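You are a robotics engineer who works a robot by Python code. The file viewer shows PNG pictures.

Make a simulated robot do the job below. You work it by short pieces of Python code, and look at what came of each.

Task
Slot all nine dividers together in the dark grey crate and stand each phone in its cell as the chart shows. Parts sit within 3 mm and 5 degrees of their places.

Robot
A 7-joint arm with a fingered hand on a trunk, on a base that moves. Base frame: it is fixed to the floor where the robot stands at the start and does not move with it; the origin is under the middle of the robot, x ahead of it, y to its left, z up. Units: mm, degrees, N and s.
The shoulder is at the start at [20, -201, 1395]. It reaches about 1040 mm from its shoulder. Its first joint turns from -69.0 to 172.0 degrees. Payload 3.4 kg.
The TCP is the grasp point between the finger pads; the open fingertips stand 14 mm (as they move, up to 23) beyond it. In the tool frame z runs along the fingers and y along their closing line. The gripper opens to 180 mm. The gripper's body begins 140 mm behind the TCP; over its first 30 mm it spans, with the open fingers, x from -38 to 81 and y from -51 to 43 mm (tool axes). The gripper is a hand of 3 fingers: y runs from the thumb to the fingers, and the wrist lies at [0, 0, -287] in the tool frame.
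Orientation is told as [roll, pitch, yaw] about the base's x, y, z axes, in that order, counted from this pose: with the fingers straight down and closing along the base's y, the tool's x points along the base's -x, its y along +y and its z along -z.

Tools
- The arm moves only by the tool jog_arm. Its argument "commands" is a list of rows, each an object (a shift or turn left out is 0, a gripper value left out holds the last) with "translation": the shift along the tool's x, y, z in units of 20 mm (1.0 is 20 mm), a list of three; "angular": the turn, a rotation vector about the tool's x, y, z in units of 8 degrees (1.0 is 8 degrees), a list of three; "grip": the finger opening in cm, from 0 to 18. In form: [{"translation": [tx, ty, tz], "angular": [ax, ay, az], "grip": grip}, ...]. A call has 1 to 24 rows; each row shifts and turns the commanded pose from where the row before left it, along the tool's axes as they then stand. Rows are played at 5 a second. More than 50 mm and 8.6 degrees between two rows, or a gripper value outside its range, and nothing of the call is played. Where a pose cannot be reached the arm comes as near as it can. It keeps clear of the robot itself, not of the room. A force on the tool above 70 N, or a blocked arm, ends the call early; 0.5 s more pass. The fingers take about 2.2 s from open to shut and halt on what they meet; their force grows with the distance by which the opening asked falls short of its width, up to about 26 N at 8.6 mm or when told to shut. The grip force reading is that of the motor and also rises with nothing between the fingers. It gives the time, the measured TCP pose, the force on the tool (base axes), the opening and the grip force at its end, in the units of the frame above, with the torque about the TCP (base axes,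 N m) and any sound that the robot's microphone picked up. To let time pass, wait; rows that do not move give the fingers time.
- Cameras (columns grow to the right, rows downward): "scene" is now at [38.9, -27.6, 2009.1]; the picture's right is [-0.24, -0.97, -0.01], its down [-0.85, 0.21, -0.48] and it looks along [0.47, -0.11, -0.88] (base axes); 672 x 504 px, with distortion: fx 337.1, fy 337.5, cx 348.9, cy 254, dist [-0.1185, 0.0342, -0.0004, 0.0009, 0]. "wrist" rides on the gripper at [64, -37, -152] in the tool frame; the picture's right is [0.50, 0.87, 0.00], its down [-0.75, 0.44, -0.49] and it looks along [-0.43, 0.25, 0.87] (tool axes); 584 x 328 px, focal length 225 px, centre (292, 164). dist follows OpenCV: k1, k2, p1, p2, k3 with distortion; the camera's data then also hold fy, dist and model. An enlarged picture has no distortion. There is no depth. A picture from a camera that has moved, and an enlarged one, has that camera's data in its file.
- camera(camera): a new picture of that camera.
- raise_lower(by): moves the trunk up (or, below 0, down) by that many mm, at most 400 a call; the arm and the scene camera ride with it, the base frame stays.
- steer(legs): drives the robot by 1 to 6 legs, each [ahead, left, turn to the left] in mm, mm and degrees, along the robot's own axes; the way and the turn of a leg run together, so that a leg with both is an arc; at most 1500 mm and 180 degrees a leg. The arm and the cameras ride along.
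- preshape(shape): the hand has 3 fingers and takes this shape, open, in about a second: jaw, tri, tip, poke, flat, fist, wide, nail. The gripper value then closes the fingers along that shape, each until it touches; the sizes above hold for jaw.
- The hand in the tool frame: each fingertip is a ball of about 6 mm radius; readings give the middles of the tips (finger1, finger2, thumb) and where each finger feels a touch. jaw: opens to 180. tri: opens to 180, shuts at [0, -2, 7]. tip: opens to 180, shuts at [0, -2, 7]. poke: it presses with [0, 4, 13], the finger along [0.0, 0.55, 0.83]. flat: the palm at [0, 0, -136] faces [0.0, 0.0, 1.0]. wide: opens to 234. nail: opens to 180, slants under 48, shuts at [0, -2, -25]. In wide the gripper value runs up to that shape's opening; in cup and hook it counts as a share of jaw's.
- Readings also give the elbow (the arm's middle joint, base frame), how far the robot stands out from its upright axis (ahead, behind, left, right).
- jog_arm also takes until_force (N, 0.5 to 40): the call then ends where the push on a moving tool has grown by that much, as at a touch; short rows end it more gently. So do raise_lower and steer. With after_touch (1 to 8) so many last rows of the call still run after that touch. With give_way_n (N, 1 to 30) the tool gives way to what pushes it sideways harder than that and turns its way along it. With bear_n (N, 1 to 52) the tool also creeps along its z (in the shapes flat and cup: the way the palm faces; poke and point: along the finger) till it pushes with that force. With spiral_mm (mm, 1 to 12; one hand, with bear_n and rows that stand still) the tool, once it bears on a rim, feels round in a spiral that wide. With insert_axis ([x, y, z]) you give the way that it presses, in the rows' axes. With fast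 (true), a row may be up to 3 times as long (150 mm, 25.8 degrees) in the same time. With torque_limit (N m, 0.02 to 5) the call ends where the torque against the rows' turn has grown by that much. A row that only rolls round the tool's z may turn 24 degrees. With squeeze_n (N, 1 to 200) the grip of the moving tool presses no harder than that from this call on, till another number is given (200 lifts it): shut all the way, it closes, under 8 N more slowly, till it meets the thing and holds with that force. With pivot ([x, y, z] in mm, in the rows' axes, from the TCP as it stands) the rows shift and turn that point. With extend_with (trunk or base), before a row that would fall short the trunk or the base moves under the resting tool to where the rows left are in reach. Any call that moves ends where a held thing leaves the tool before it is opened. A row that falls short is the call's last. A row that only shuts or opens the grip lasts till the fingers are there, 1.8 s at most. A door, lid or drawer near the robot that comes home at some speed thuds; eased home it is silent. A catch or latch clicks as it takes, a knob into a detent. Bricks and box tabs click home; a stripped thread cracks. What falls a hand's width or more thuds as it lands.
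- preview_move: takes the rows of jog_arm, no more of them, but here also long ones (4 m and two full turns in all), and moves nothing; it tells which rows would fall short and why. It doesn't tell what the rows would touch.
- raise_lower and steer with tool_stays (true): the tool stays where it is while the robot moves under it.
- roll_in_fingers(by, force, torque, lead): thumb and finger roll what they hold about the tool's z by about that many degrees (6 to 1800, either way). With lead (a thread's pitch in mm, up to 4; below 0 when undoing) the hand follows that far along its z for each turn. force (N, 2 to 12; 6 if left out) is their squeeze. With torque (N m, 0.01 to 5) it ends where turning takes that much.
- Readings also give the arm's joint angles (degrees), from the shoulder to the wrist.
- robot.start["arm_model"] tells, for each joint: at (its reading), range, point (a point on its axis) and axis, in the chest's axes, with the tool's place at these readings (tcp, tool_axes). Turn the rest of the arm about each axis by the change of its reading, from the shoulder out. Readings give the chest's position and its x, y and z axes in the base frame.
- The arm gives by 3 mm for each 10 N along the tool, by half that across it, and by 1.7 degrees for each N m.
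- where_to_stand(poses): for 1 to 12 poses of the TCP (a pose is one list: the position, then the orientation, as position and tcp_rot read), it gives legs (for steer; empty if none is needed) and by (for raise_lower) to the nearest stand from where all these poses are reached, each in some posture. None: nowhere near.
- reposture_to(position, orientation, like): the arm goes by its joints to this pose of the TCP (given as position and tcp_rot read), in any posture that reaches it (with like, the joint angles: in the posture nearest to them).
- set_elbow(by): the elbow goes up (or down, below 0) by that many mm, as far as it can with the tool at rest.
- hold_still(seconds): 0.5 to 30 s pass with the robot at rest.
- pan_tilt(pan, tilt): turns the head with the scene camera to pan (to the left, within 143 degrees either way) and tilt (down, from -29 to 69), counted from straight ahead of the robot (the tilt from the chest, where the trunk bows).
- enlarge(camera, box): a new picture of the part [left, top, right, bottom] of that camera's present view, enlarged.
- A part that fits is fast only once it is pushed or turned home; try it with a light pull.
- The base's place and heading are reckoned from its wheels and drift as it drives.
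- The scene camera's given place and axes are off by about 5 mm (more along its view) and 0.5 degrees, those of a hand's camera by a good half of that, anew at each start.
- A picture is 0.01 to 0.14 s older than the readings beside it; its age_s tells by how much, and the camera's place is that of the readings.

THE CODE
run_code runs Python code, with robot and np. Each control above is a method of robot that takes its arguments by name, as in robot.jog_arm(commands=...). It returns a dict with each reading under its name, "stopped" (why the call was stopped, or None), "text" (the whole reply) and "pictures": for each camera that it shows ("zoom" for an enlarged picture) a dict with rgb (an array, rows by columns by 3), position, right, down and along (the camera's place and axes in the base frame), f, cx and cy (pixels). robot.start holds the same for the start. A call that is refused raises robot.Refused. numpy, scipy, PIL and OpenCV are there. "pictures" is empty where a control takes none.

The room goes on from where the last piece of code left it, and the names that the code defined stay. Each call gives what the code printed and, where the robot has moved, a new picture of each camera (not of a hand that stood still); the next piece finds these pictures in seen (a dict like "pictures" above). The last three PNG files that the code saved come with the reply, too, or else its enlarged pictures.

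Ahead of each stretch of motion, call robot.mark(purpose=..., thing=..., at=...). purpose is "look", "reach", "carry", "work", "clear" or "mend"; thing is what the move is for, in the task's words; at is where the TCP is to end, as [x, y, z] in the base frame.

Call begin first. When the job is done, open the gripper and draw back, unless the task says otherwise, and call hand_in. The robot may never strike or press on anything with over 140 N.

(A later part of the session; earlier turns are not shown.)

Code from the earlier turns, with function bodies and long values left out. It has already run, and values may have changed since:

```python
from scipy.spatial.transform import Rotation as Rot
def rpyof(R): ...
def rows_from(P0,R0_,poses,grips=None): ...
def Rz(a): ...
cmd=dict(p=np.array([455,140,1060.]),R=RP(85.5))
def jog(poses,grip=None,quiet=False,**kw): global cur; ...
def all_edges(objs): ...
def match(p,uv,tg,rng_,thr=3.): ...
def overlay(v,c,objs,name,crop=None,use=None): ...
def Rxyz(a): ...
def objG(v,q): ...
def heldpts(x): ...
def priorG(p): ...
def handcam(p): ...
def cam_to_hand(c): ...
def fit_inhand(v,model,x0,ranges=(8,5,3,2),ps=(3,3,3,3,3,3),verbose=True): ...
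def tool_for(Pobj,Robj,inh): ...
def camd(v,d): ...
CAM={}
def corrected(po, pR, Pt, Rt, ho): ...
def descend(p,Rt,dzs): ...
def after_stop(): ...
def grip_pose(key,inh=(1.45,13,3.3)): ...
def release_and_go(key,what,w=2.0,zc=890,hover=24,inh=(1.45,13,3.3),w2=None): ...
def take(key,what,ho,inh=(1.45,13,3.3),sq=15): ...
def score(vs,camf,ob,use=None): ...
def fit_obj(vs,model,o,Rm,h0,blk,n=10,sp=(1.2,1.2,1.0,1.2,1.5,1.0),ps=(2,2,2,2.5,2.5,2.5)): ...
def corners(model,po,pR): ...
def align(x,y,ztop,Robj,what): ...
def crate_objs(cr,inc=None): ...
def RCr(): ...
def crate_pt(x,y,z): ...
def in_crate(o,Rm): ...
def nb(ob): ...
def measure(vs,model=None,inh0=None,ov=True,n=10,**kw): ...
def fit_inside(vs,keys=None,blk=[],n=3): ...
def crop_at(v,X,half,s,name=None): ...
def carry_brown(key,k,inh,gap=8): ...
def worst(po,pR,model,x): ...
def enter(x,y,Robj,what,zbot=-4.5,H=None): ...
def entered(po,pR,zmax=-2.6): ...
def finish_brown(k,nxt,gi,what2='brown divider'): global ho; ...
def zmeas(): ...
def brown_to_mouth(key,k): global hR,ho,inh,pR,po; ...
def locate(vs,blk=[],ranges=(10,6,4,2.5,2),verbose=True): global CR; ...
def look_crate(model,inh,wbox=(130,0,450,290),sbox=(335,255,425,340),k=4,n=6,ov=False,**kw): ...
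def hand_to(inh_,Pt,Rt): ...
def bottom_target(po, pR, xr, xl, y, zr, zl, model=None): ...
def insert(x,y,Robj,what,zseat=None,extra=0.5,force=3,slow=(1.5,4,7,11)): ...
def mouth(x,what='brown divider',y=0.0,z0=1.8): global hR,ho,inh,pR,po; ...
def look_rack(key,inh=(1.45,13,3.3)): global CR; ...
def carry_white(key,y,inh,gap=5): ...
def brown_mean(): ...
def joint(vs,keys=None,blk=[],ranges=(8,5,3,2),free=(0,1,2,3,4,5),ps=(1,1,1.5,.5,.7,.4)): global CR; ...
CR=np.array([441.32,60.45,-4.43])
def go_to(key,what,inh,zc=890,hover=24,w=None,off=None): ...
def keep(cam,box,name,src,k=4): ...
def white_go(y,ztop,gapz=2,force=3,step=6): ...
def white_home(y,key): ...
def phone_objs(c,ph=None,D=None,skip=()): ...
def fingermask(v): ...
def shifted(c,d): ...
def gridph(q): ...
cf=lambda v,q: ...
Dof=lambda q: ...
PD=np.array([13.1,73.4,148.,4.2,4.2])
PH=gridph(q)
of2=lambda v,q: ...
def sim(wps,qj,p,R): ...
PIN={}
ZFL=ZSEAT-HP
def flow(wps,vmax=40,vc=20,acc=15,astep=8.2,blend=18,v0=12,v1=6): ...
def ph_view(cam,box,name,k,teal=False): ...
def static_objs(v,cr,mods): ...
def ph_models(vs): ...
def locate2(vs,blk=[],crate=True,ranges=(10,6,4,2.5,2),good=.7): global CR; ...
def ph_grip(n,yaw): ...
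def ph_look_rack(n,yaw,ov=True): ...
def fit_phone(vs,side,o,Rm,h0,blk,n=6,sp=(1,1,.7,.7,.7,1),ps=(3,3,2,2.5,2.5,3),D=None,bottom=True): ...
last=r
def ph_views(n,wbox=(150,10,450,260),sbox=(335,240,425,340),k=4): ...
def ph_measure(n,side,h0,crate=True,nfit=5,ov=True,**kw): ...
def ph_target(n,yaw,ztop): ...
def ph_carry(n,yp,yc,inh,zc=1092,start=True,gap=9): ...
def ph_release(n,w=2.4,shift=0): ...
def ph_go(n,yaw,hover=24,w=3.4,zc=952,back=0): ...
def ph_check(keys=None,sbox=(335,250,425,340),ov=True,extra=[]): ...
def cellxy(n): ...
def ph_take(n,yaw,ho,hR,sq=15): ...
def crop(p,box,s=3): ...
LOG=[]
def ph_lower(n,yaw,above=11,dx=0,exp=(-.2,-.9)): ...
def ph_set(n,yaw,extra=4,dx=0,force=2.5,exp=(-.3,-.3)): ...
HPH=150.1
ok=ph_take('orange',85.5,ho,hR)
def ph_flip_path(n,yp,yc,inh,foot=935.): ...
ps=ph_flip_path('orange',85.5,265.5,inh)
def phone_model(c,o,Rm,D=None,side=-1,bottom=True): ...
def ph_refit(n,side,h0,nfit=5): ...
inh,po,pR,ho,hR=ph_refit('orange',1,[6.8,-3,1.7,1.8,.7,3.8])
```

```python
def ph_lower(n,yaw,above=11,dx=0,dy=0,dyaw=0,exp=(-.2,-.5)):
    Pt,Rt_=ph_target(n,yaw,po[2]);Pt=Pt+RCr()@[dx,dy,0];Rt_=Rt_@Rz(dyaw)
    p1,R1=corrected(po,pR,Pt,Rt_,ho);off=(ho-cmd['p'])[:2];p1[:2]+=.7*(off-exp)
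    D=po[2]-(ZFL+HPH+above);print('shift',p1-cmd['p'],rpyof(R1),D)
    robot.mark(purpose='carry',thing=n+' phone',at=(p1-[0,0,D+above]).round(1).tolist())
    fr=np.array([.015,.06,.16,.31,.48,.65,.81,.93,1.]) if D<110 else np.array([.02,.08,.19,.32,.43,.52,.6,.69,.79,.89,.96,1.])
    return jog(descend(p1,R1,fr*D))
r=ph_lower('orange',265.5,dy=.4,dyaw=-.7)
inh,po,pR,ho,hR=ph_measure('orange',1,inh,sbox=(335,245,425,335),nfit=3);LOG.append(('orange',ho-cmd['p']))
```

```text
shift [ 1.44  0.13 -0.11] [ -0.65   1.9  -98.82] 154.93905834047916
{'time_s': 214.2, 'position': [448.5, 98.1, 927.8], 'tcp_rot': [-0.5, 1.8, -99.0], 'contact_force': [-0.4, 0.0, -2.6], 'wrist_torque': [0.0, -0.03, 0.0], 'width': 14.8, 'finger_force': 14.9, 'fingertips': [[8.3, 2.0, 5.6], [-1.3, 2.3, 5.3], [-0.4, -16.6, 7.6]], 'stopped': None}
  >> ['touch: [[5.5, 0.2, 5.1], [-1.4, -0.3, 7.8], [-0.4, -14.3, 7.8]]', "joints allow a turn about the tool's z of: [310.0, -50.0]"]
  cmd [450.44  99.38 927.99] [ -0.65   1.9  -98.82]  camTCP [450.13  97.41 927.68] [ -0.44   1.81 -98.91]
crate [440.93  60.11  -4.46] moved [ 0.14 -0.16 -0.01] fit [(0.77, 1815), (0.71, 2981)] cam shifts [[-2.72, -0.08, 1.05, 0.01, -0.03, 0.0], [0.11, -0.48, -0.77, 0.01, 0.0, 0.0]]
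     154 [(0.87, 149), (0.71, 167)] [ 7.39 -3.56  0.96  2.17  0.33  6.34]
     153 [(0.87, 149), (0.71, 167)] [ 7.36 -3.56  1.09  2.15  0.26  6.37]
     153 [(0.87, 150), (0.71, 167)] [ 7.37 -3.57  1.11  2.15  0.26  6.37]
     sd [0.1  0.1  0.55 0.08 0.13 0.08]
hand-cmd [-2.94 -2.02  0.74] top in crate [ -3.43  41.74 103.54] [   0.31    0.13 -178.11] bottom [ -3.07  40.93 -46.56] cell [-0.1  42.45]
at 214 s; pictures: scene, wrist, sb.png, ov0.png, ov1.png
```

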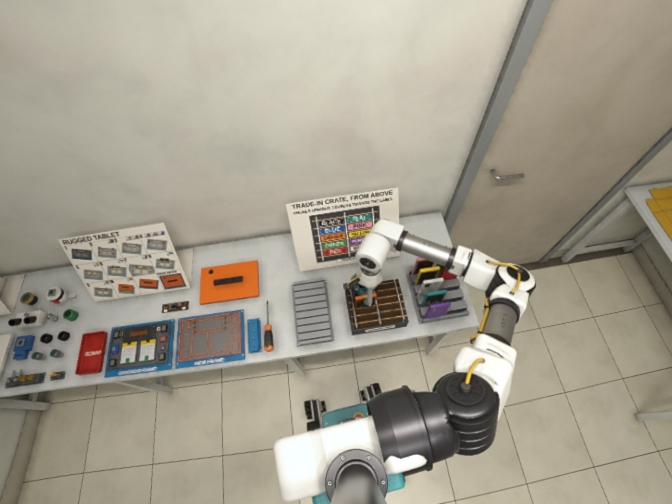

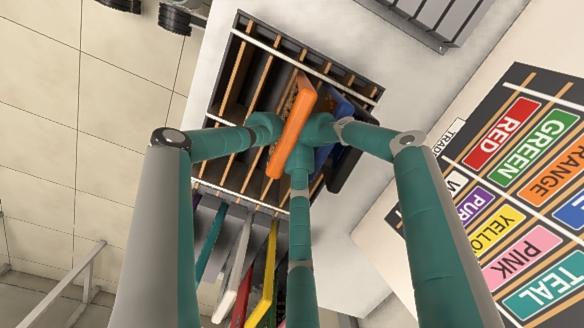

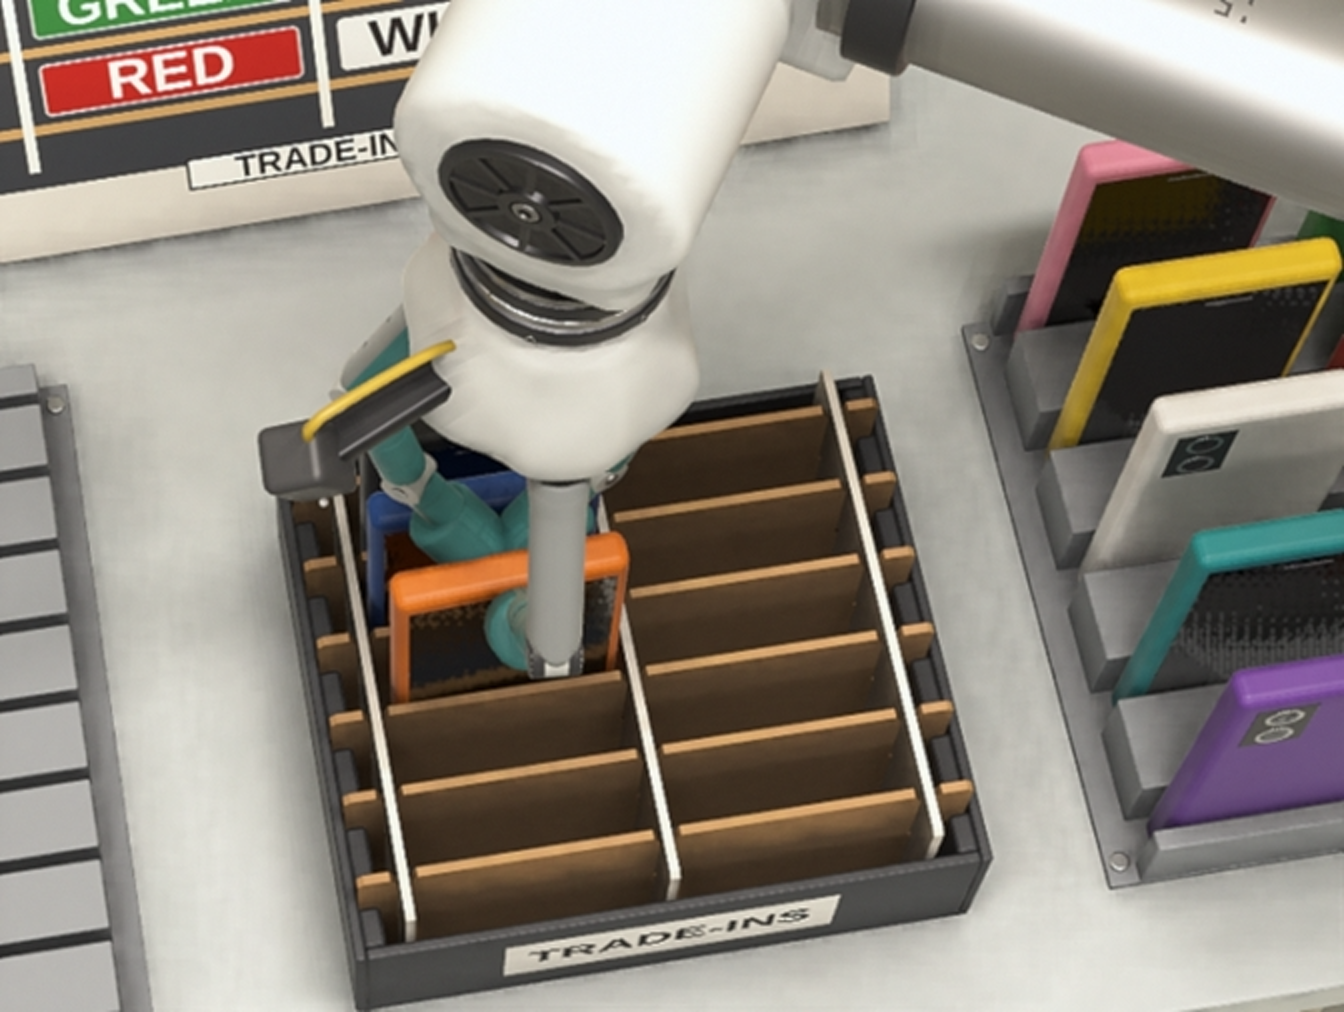

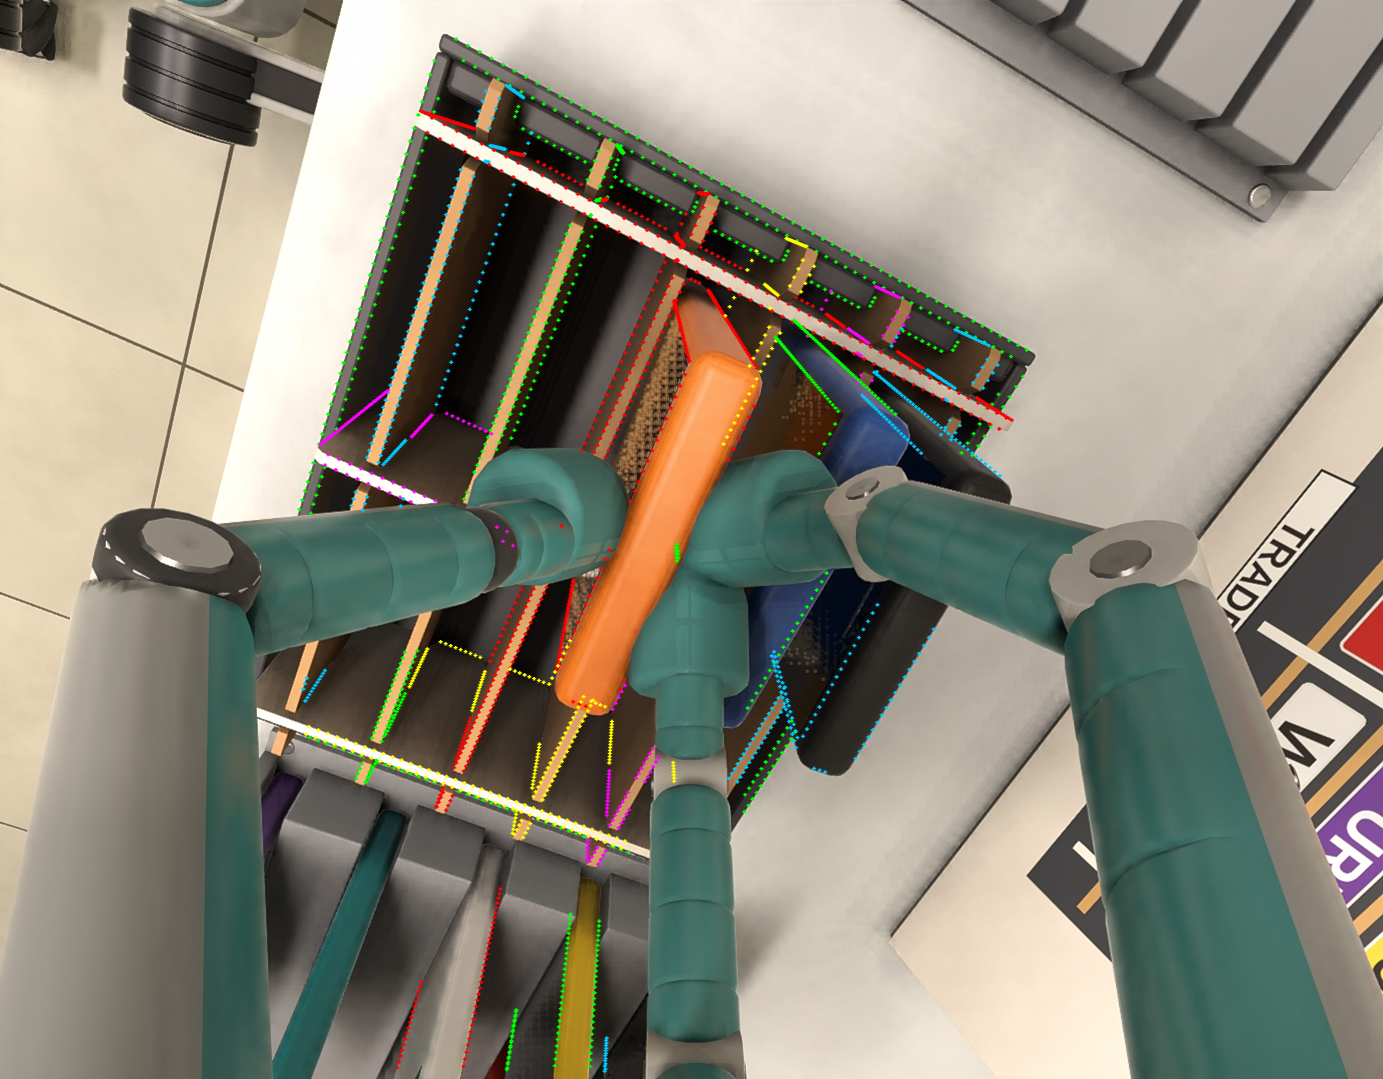

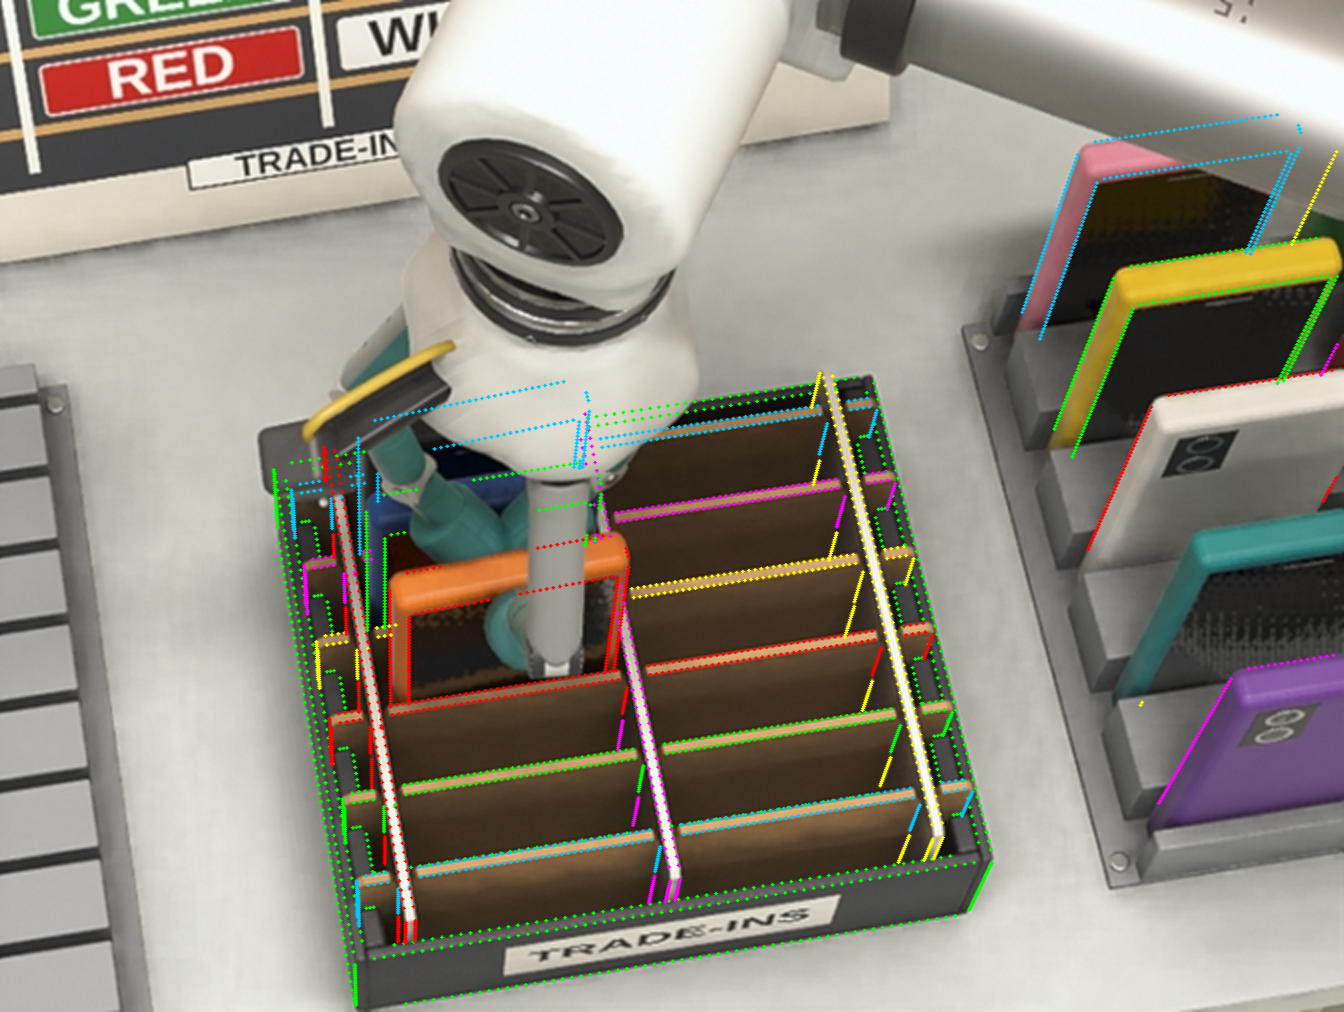

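```python
JL=[]
def ph_trim(n,yaw,down=5,dx=0,dy=0,dyaw=-1.5,gain=1.):
    foot=po+pR@[0,0,-HPH];Pt,Rt_=ph_target(n,yaw,foot[2]);Pt=Pt+RCr()@[dx,dy,0];Rt_=Rt_@Rz(dyaw)
    rv=Rot.from_matrix(Rt_@pR.T).as_rotvec()*[.6,.6,1];dR=Rot.from_rotvec(rv).as_matrix()
    p1=cmd['p']+gain*((Pt+dR@(ho-foot))-ho);R1=dR@cmd['R'];print('shift',p1-cmd['p'],rpyof(R1))
    robot.mark(purpose='carry',thing=n+' phone',at=(p1-[0,0,foot[2]-ZFL]).round(1).tolist())
    return jog(descend(p1,R1,[down*.4,down]))
print(last['joint angles'])
r=ph_trim('orange',265.5,gain=.9);print(last['joint angles'])
inh,po,pR,ho,hR=ph_measure('orange',1,inh,sbox=(335,245,425,335),nfit=3);LOG.append(('orange',ho-cmd['p']))
```

```text
[55.0, 48.3, -70.5, 103.2, -112.7, 86.5, -119.5]
shift [ 2.69  0.36 -0.02] [  -0.75    2.08 -102.21]
{'time_s': 215.2, 'position': [452.7, 98.7, 922.8], 'tcp_rot': [-1.1, 2.2, -102.4], 'contact_force': [-0.7, 0.1, -2.1], 'wrist_torque': [-0.01, 0.0, -0.01], 'width': 14.8, 'finger_force': 14.5, 'fingertips': [[8.3, 2.0, 5.6], [-1.3, 2.3, 5.3], [-0.4, -16.6, 7.6]], 'stopped': None}
  >> ['touch: [[6.3, -0.1, 5.1], [-1.4, 0.4, 7.2], [0.0, -13.6, 6.6]]', "joints allow a turn about the tool's z of: [310.0, -50.0]"]
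  cmd [453.13  99.74 922.97] [  -0.75    2.08 -102.21]  camTCP [451.88  97.76 924.38] [  -0.9     2.22 -102.46]
[54.4, 48.2, -70.1, 102.0, -112.5, 85.8, -117.2]
crate [440.91  60.13  -4.47] moved [-0.02  0.02 -0.  ] fit [(0.79, 1773), (0.73, 2975)] cam shifts [[-1.35, -0.56, -0.28, 0.07, -0.02, 0.08], [0.05, -0.47, -0.7, 0.01, 0.0, -0.0]]
     185 [(0.89, 186), (0.74, 172)] [ 7.39 -3.61  0.31  2.38  0.29  6.37]
     184 [(0.89, 186), (0.74, 171)] [ 7.39 -3.61  0.36  2.38  0.29  6.38]
     184 [(0.89, 186), (0.74, 172)] [ 7.39 -3.61  0.32  2.38  0.3   6.37]
     sd [0.07 0.08 0.42 0.07 0.05 0.08]
hand-cmd [-2.47 -2.31  1.06] top in crate [-0.   42.52 98.29] [  0.    -0.34 178.48] bottom [ -0.89  42.53 -51.81] cell [-0.1  42.45]
at 215 s; pictures: scene, wrist, sb.png, ov0.png, ov1.png
```

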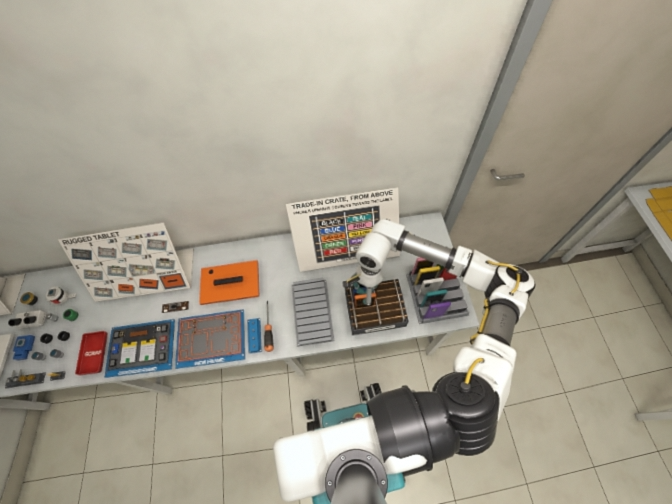

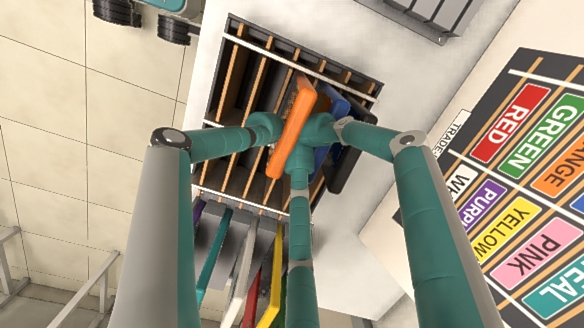

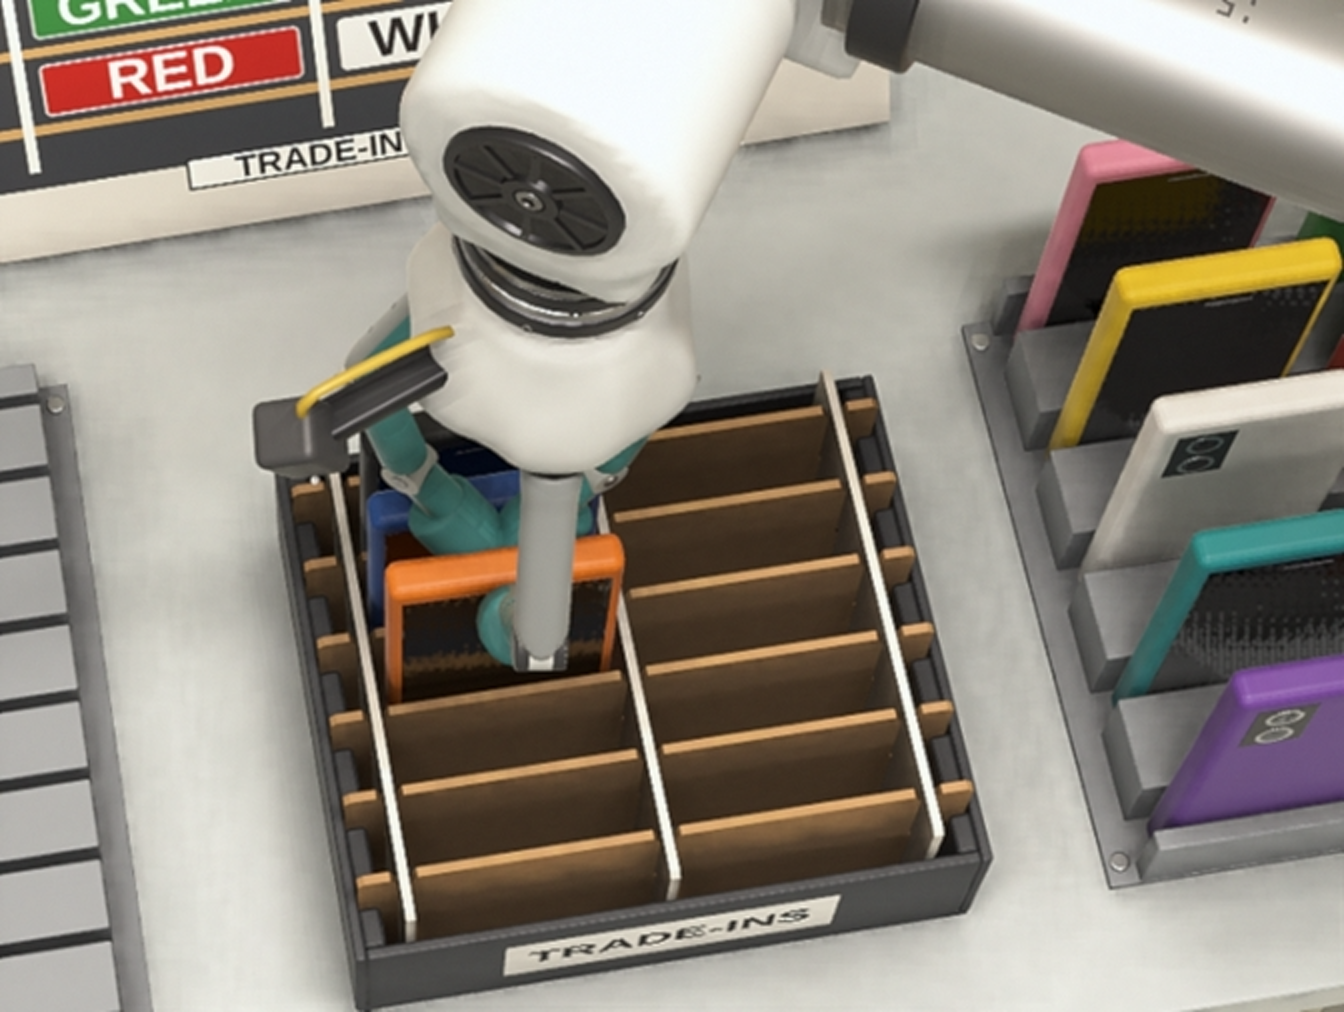

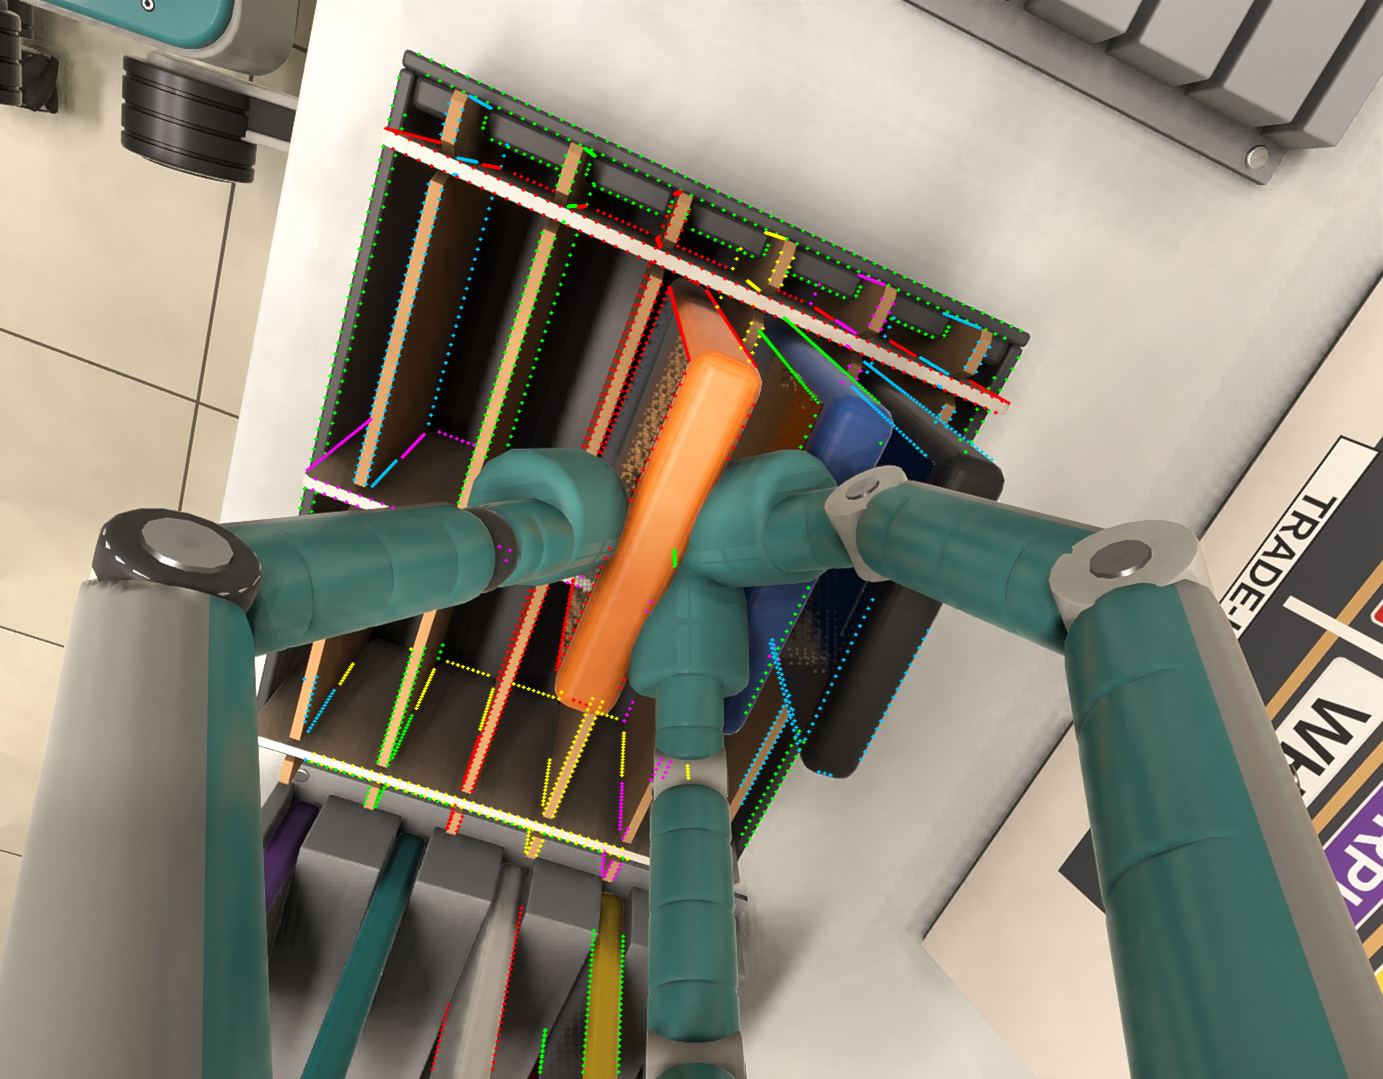

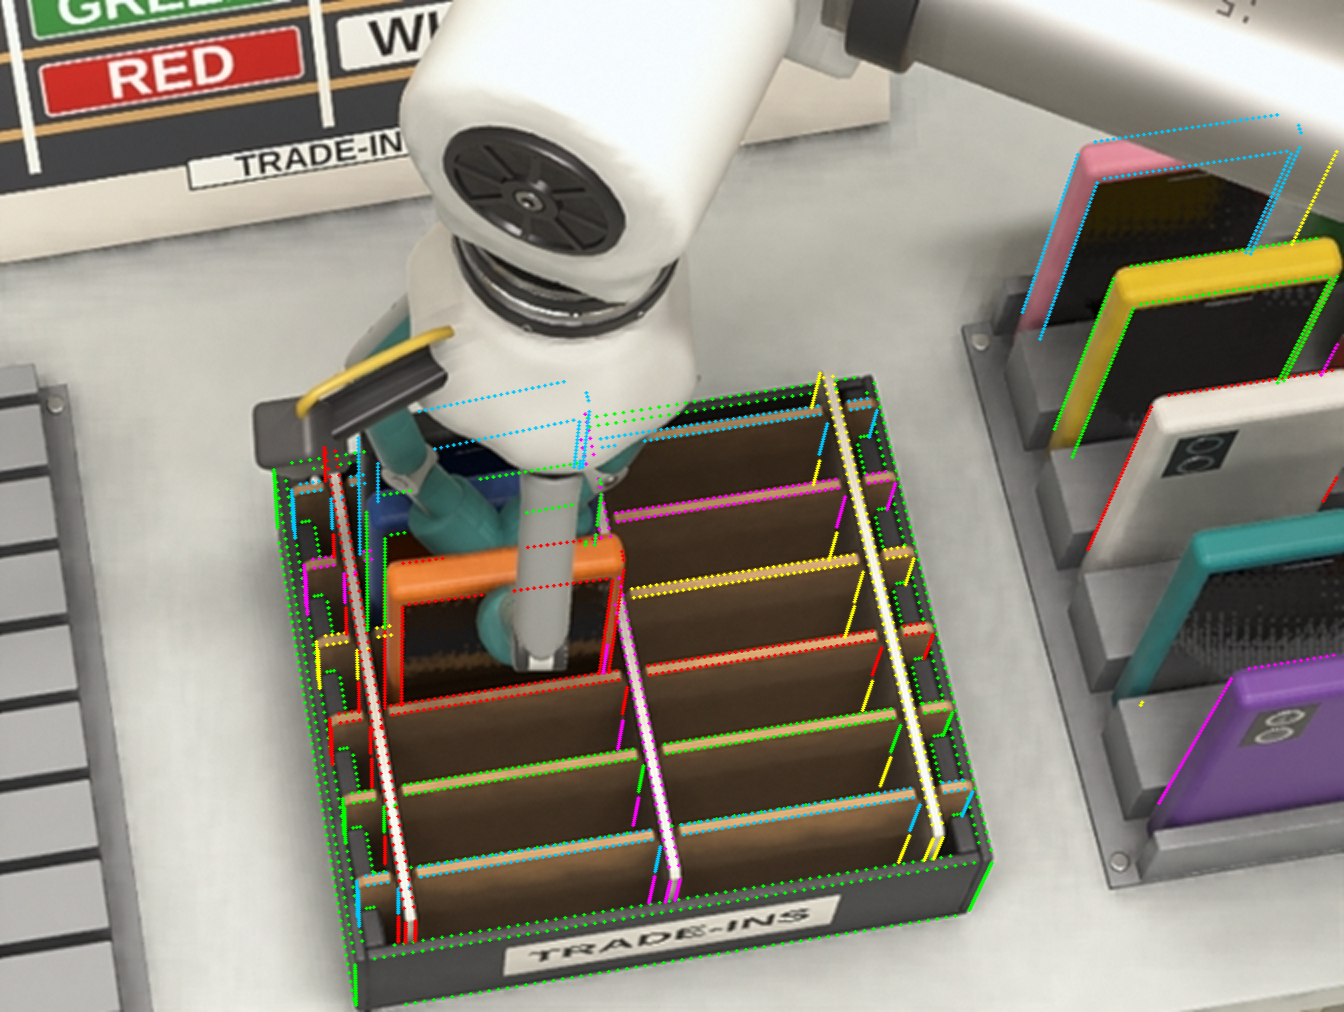

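```python
def ph_set(n,yaw,extra=5,dx=0,dy=0,dyaw=-1.,force=2.2,gain=.7):
    foot=po+pR@[0,0,-HPH];Pt,Rt_=ph_target(n,yaw,foot[2]);Pt=Pt+RCr()@[dx,dy,0];Rt_=Rt_@Rz(dyaw)
    rv=Rot.from_matrix(Rt_@pR.T).as_rotvec()*[.5,.5,1];dR=Rot.from_rotvec(rv).as_matrix()
    p1=cmd['p']+gain*(Pt-foot)+(dR@(ho-foot)-(ho-foot));R1=dR@cmd['R'];D=foot[2]-ZFL;z0=zmeas();print('shift',p1-cmd['p'],rpyof(R1),D)
    robot.mark(purpose='carry',thing=n+' phone',at=(p1-[0,0,D]).round(1).tolist())
    dz=([2.5,6] if D>9.5 else [1.8]);dz+=list(np.arange(dz[-1]+2,D+extra+.1,1.5))
    r=jog(descend(p1,R1,dz),until_force=force)
    if r['stopped']:after_stop()
    went=z0-zmeas();print('went',went,'expected',D);return bool(r['stopped']) and abs(went-D)<3
ok=ph_set('orange',265.5,dyaw=-1.3);print(ok)
inh,po,pR,ho,hR=ph_measure('orange',1,inh,sbox=(335,245,425,335),nfit=2,ov=False)
tp,an=in_crate(po,pR);ft=in_crate(po+pR@[0,0,-HPH],pR)[0]
if ok and abs((an[2]+90)%180-90)<2 and np.linalg.norm(ft[:2]-cellxy('orange'))<1.7:
    r=ph_release('orange',2.3)
    inh2,po,pR,ho,hR=ph_measure('orange',1,inh,sbox=(335,245,425,335),nfit=3)
```

```text
shift [ 0.13 -0.03  0.02] [  -0.58    2.1  -101.99] 4.910302667375731
{'time_s': 217.0, 'position': [454.6, 99.1, 917.1], 'tcp_rot': [-0.5, 2.2, -101.8], 'contact_force': [-0.3, 0.2, -1.7], 'wrist_torque': [0.02, 0.03, -0.02], 'width': 14.9, 'finger_force': 15.0, 'fingertips': [[8.3, 2.0, 5.6], [-1.3, 2.3, 5.3], [0.2, -17.5, 6.9]], 'stopped': "stopped in row 6: the force on the tool changed by as much as was asked; the commanded pose now lies on the row's line, as far along as the tool got"}
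  >> ['touch: [[5.3, -0.3, 5.4], [-0.7, -0.4, 6.8], [0.5, -14.2, 5.4]]', "joints allow a turn about the tool's z of: [310.0, -50.0]", "stopped in row 6: the force on the tool changed by as much as was asked; the commanded pose now lies on the row's line, as far along as the tool got"]
  cmd [453.26  99.71 913.19] [  -0.58    2.1  -101.99]  camTCP [453.75  97.22 916.09] [  -0.61    2.18 -101.86]
went 6.993819702837072 expected 4.910302667375731
True
crate [440.91  60.12  -4.46] moved [-0.01 -0.01  0.  ] fit [(0.78, 1739), (0.71, 2987)] cam shifts [[-1.58, -0.83, 0.46, 0.07, -0.11, -0.03], [0.15, -0.51, -0.84, 0.01, 0.0, 0.0]]
     180 [(0.89, 187), (0.71, 170)] [ 7.24 -3.5   0.18  2.34  0.1   6.44]
     125 [(0.7, 187), (0.6, 170)] [ 6.34 -3.45 -0.95  2.48  0.26  7.73]
     sd [0.08 0.08 0.45 0.06 0.05 0.08]
hand-cmd [-0.82 -3.14 -0.07] top in crate [ 1.94 41.63 90.59] [  0.02  -0.16 179.03] bottom [  1.52  41.58 -59.51] cell [-0.1  42.45]
at 217 s; pictures: scene, wrist, wb.png, sb.png
```

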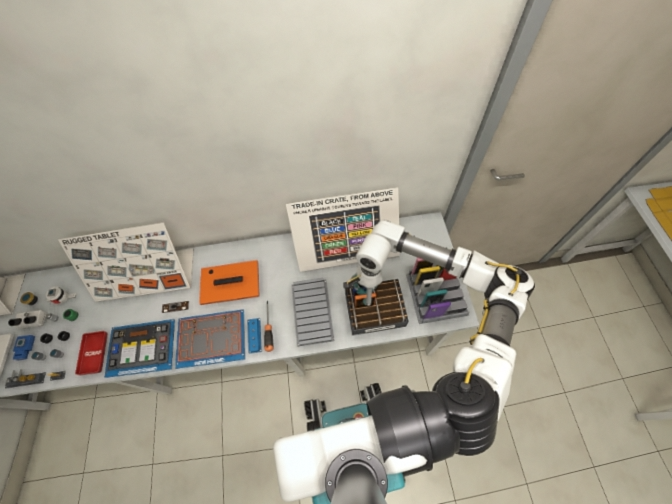

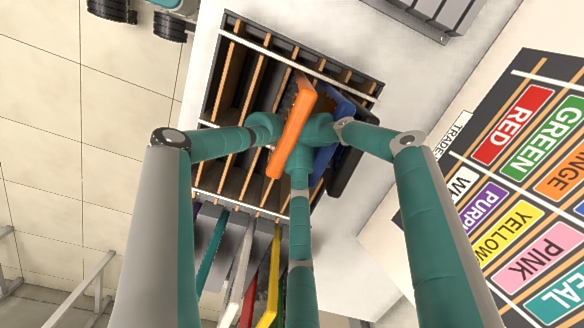

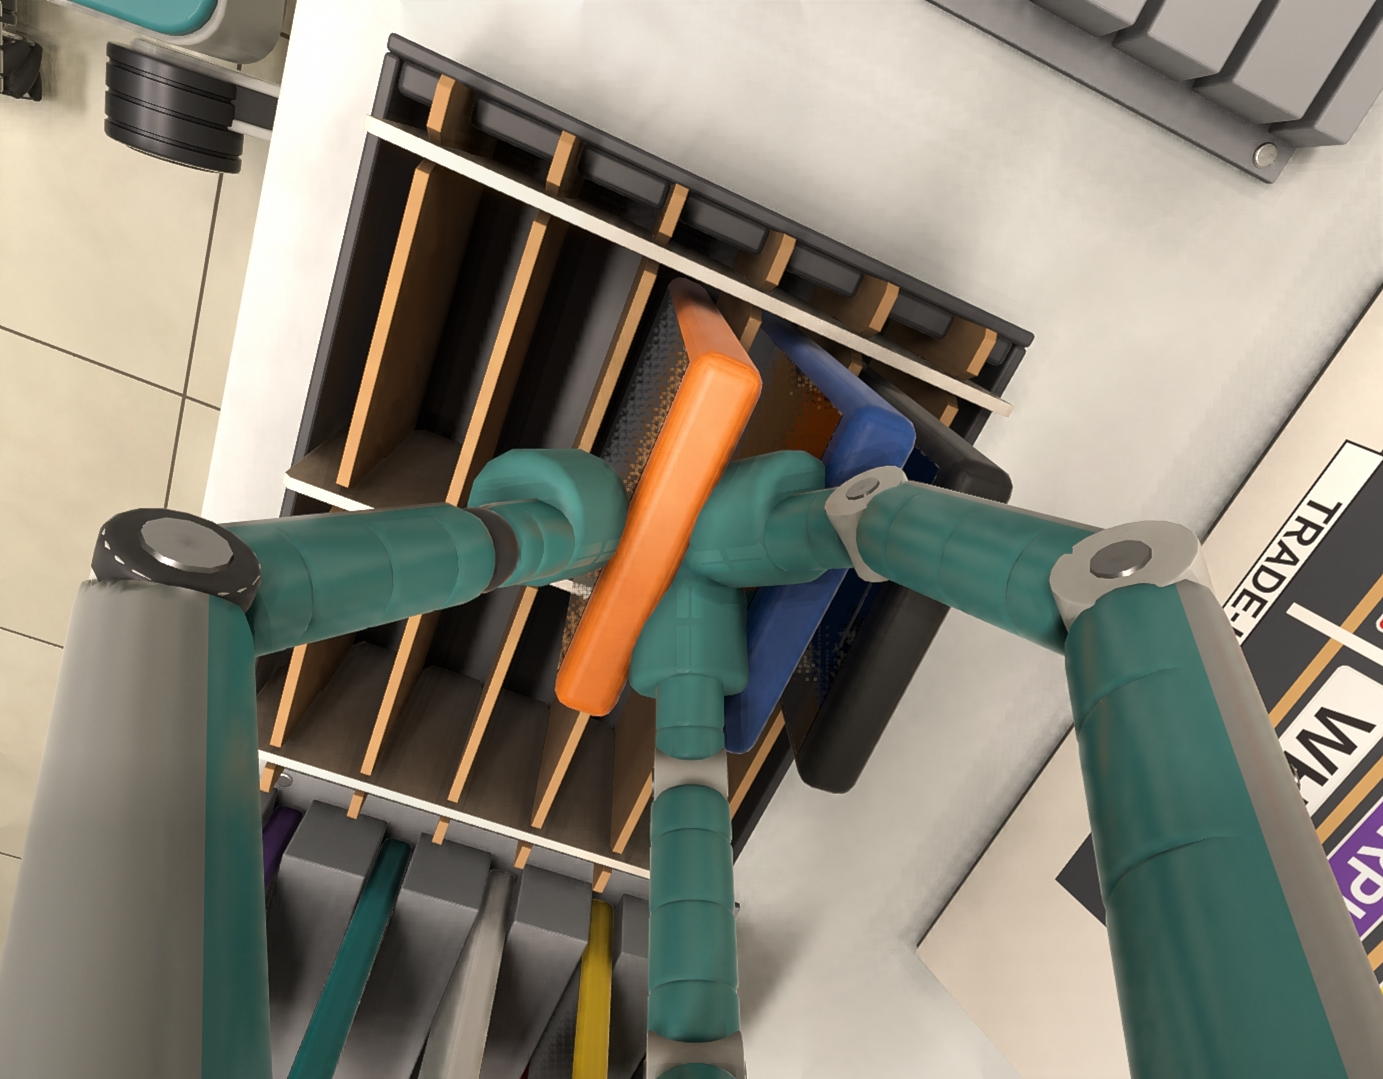

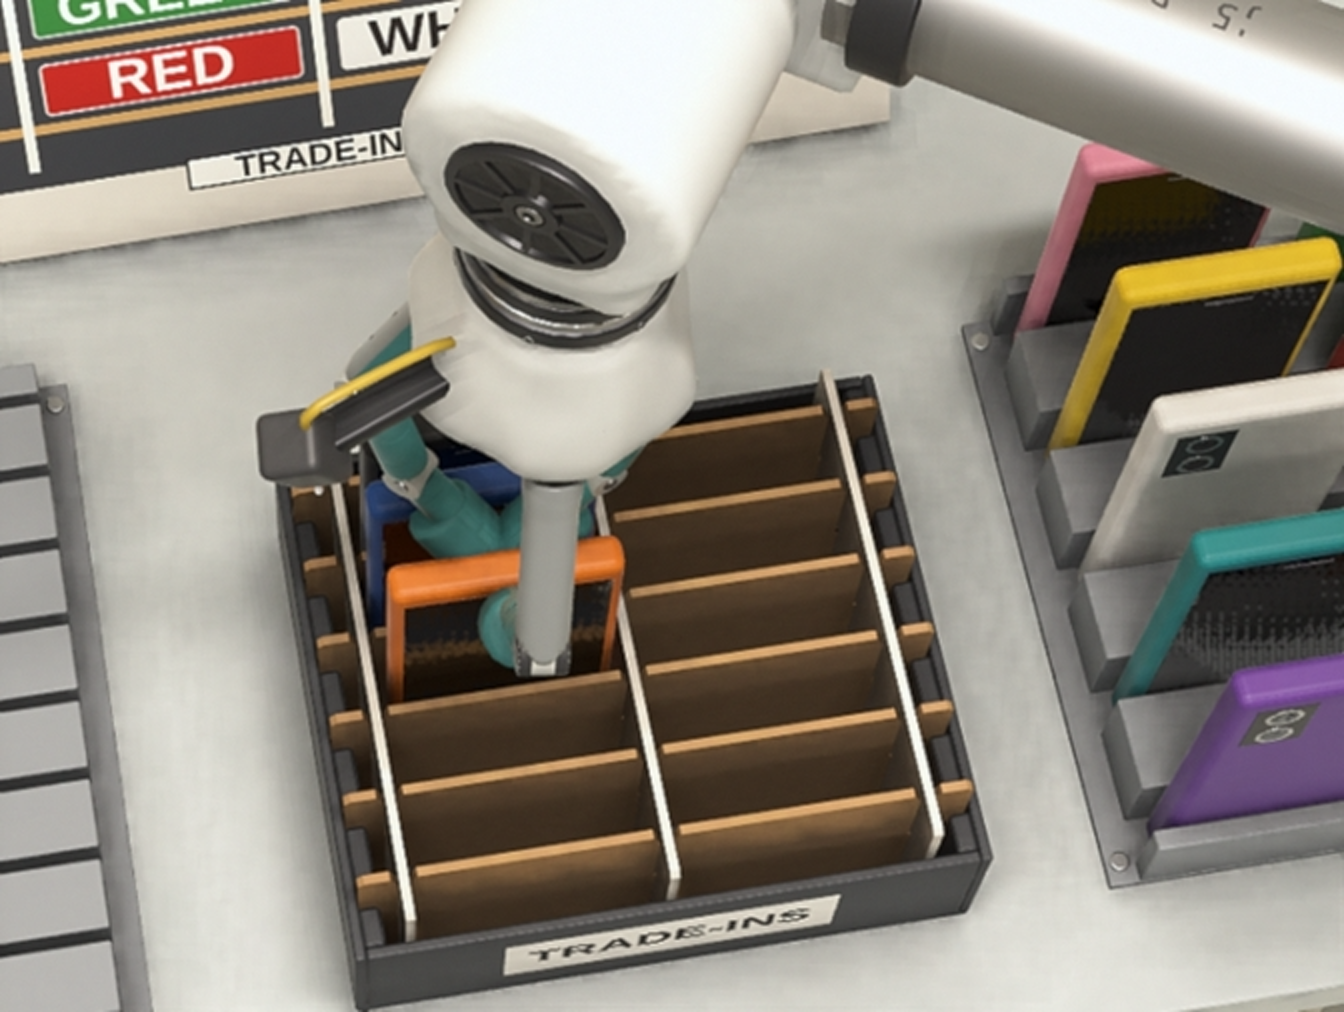

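```python
p1=cmd['p']+RCr()@[-2.2,.9,.3]
robot.mark(purpose='carry',thing='orange phone',at=p1.round(1).tolist())
r=jog([(p1,cmd['R'])]*3);print(last['joint angles'])
inh,po,pR,ho,hR=ph_measure('orange',1,inh,sbox=(335,245,425,335),nfit=2,ov=True)
```

```text
{'time_s': 217.7, 'position': [451.2, 97.8, 916.6], 'tcp_rot': [-0.5, 2.2, -101.8], 'contact_force': [0.0, 0.4, -1.8], 'wrist_torque': [-0.01, -0.04, -0.02], 'width': 14.9, 'finger_force': 15.3, 'fingertips': [[8.3, 2.0, 5.6], [-1.3, 2.3, 5.3], [0.2, -17.5, 6.9]], 'stopped': None}
  >> ['mean force: [-0.29, 0.27, -1.97]', 'touch: [[5.5, -0.2, 4.9], [-0.7, 0.5, 7.1], [0.3, -14.1, 6.0]]', "joints allow a turn about the tool's z of: [310.0, -50.0]"]
  cmd [451.13 100.78 916.9 ] [  -0.58    2.1  -101.99]  camTCP [451.2   97.95 917.96] [  -0.58    2.23 -101.83]
[53.9, 48.2, -70.5, 102.1, -113.5, 84.9, -117.4]
crate [440.89  60.14  -4.46] moved [-0.02  0.02  0.  ] fit [(0.77, 1740), (0.7, 2995)] cam shifts [[-1.73, -0.66, -1.16, 0.07, -0.15, -0.05], [0.09, -0.47, -0.74, 0.01, 0.0, 0.0]]
     165 [(0.84, 187), (0.7, 159)] [ 7.18 -3.51 -0.04  2.51  0.05  6.33]
     163 [(0.83, 187), (0.7, 158)] [ 7.14 -3.49 -0.32  2.45 -0.06  6.37]
     sd [0.08 0.09 0.47 0.07 0.06 0.08]
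hand-cmd [-1.3  -3.33 -0.11] top in crate [-0.66 42.3  90.63] [  0.15  -0.14 178.93] bottom [ -1.04  41.92 -59.47] cell [-0.1  42.45]
at 218 s; pictures: scene, wrist, sb.png, ov0.png, ov1.png
```

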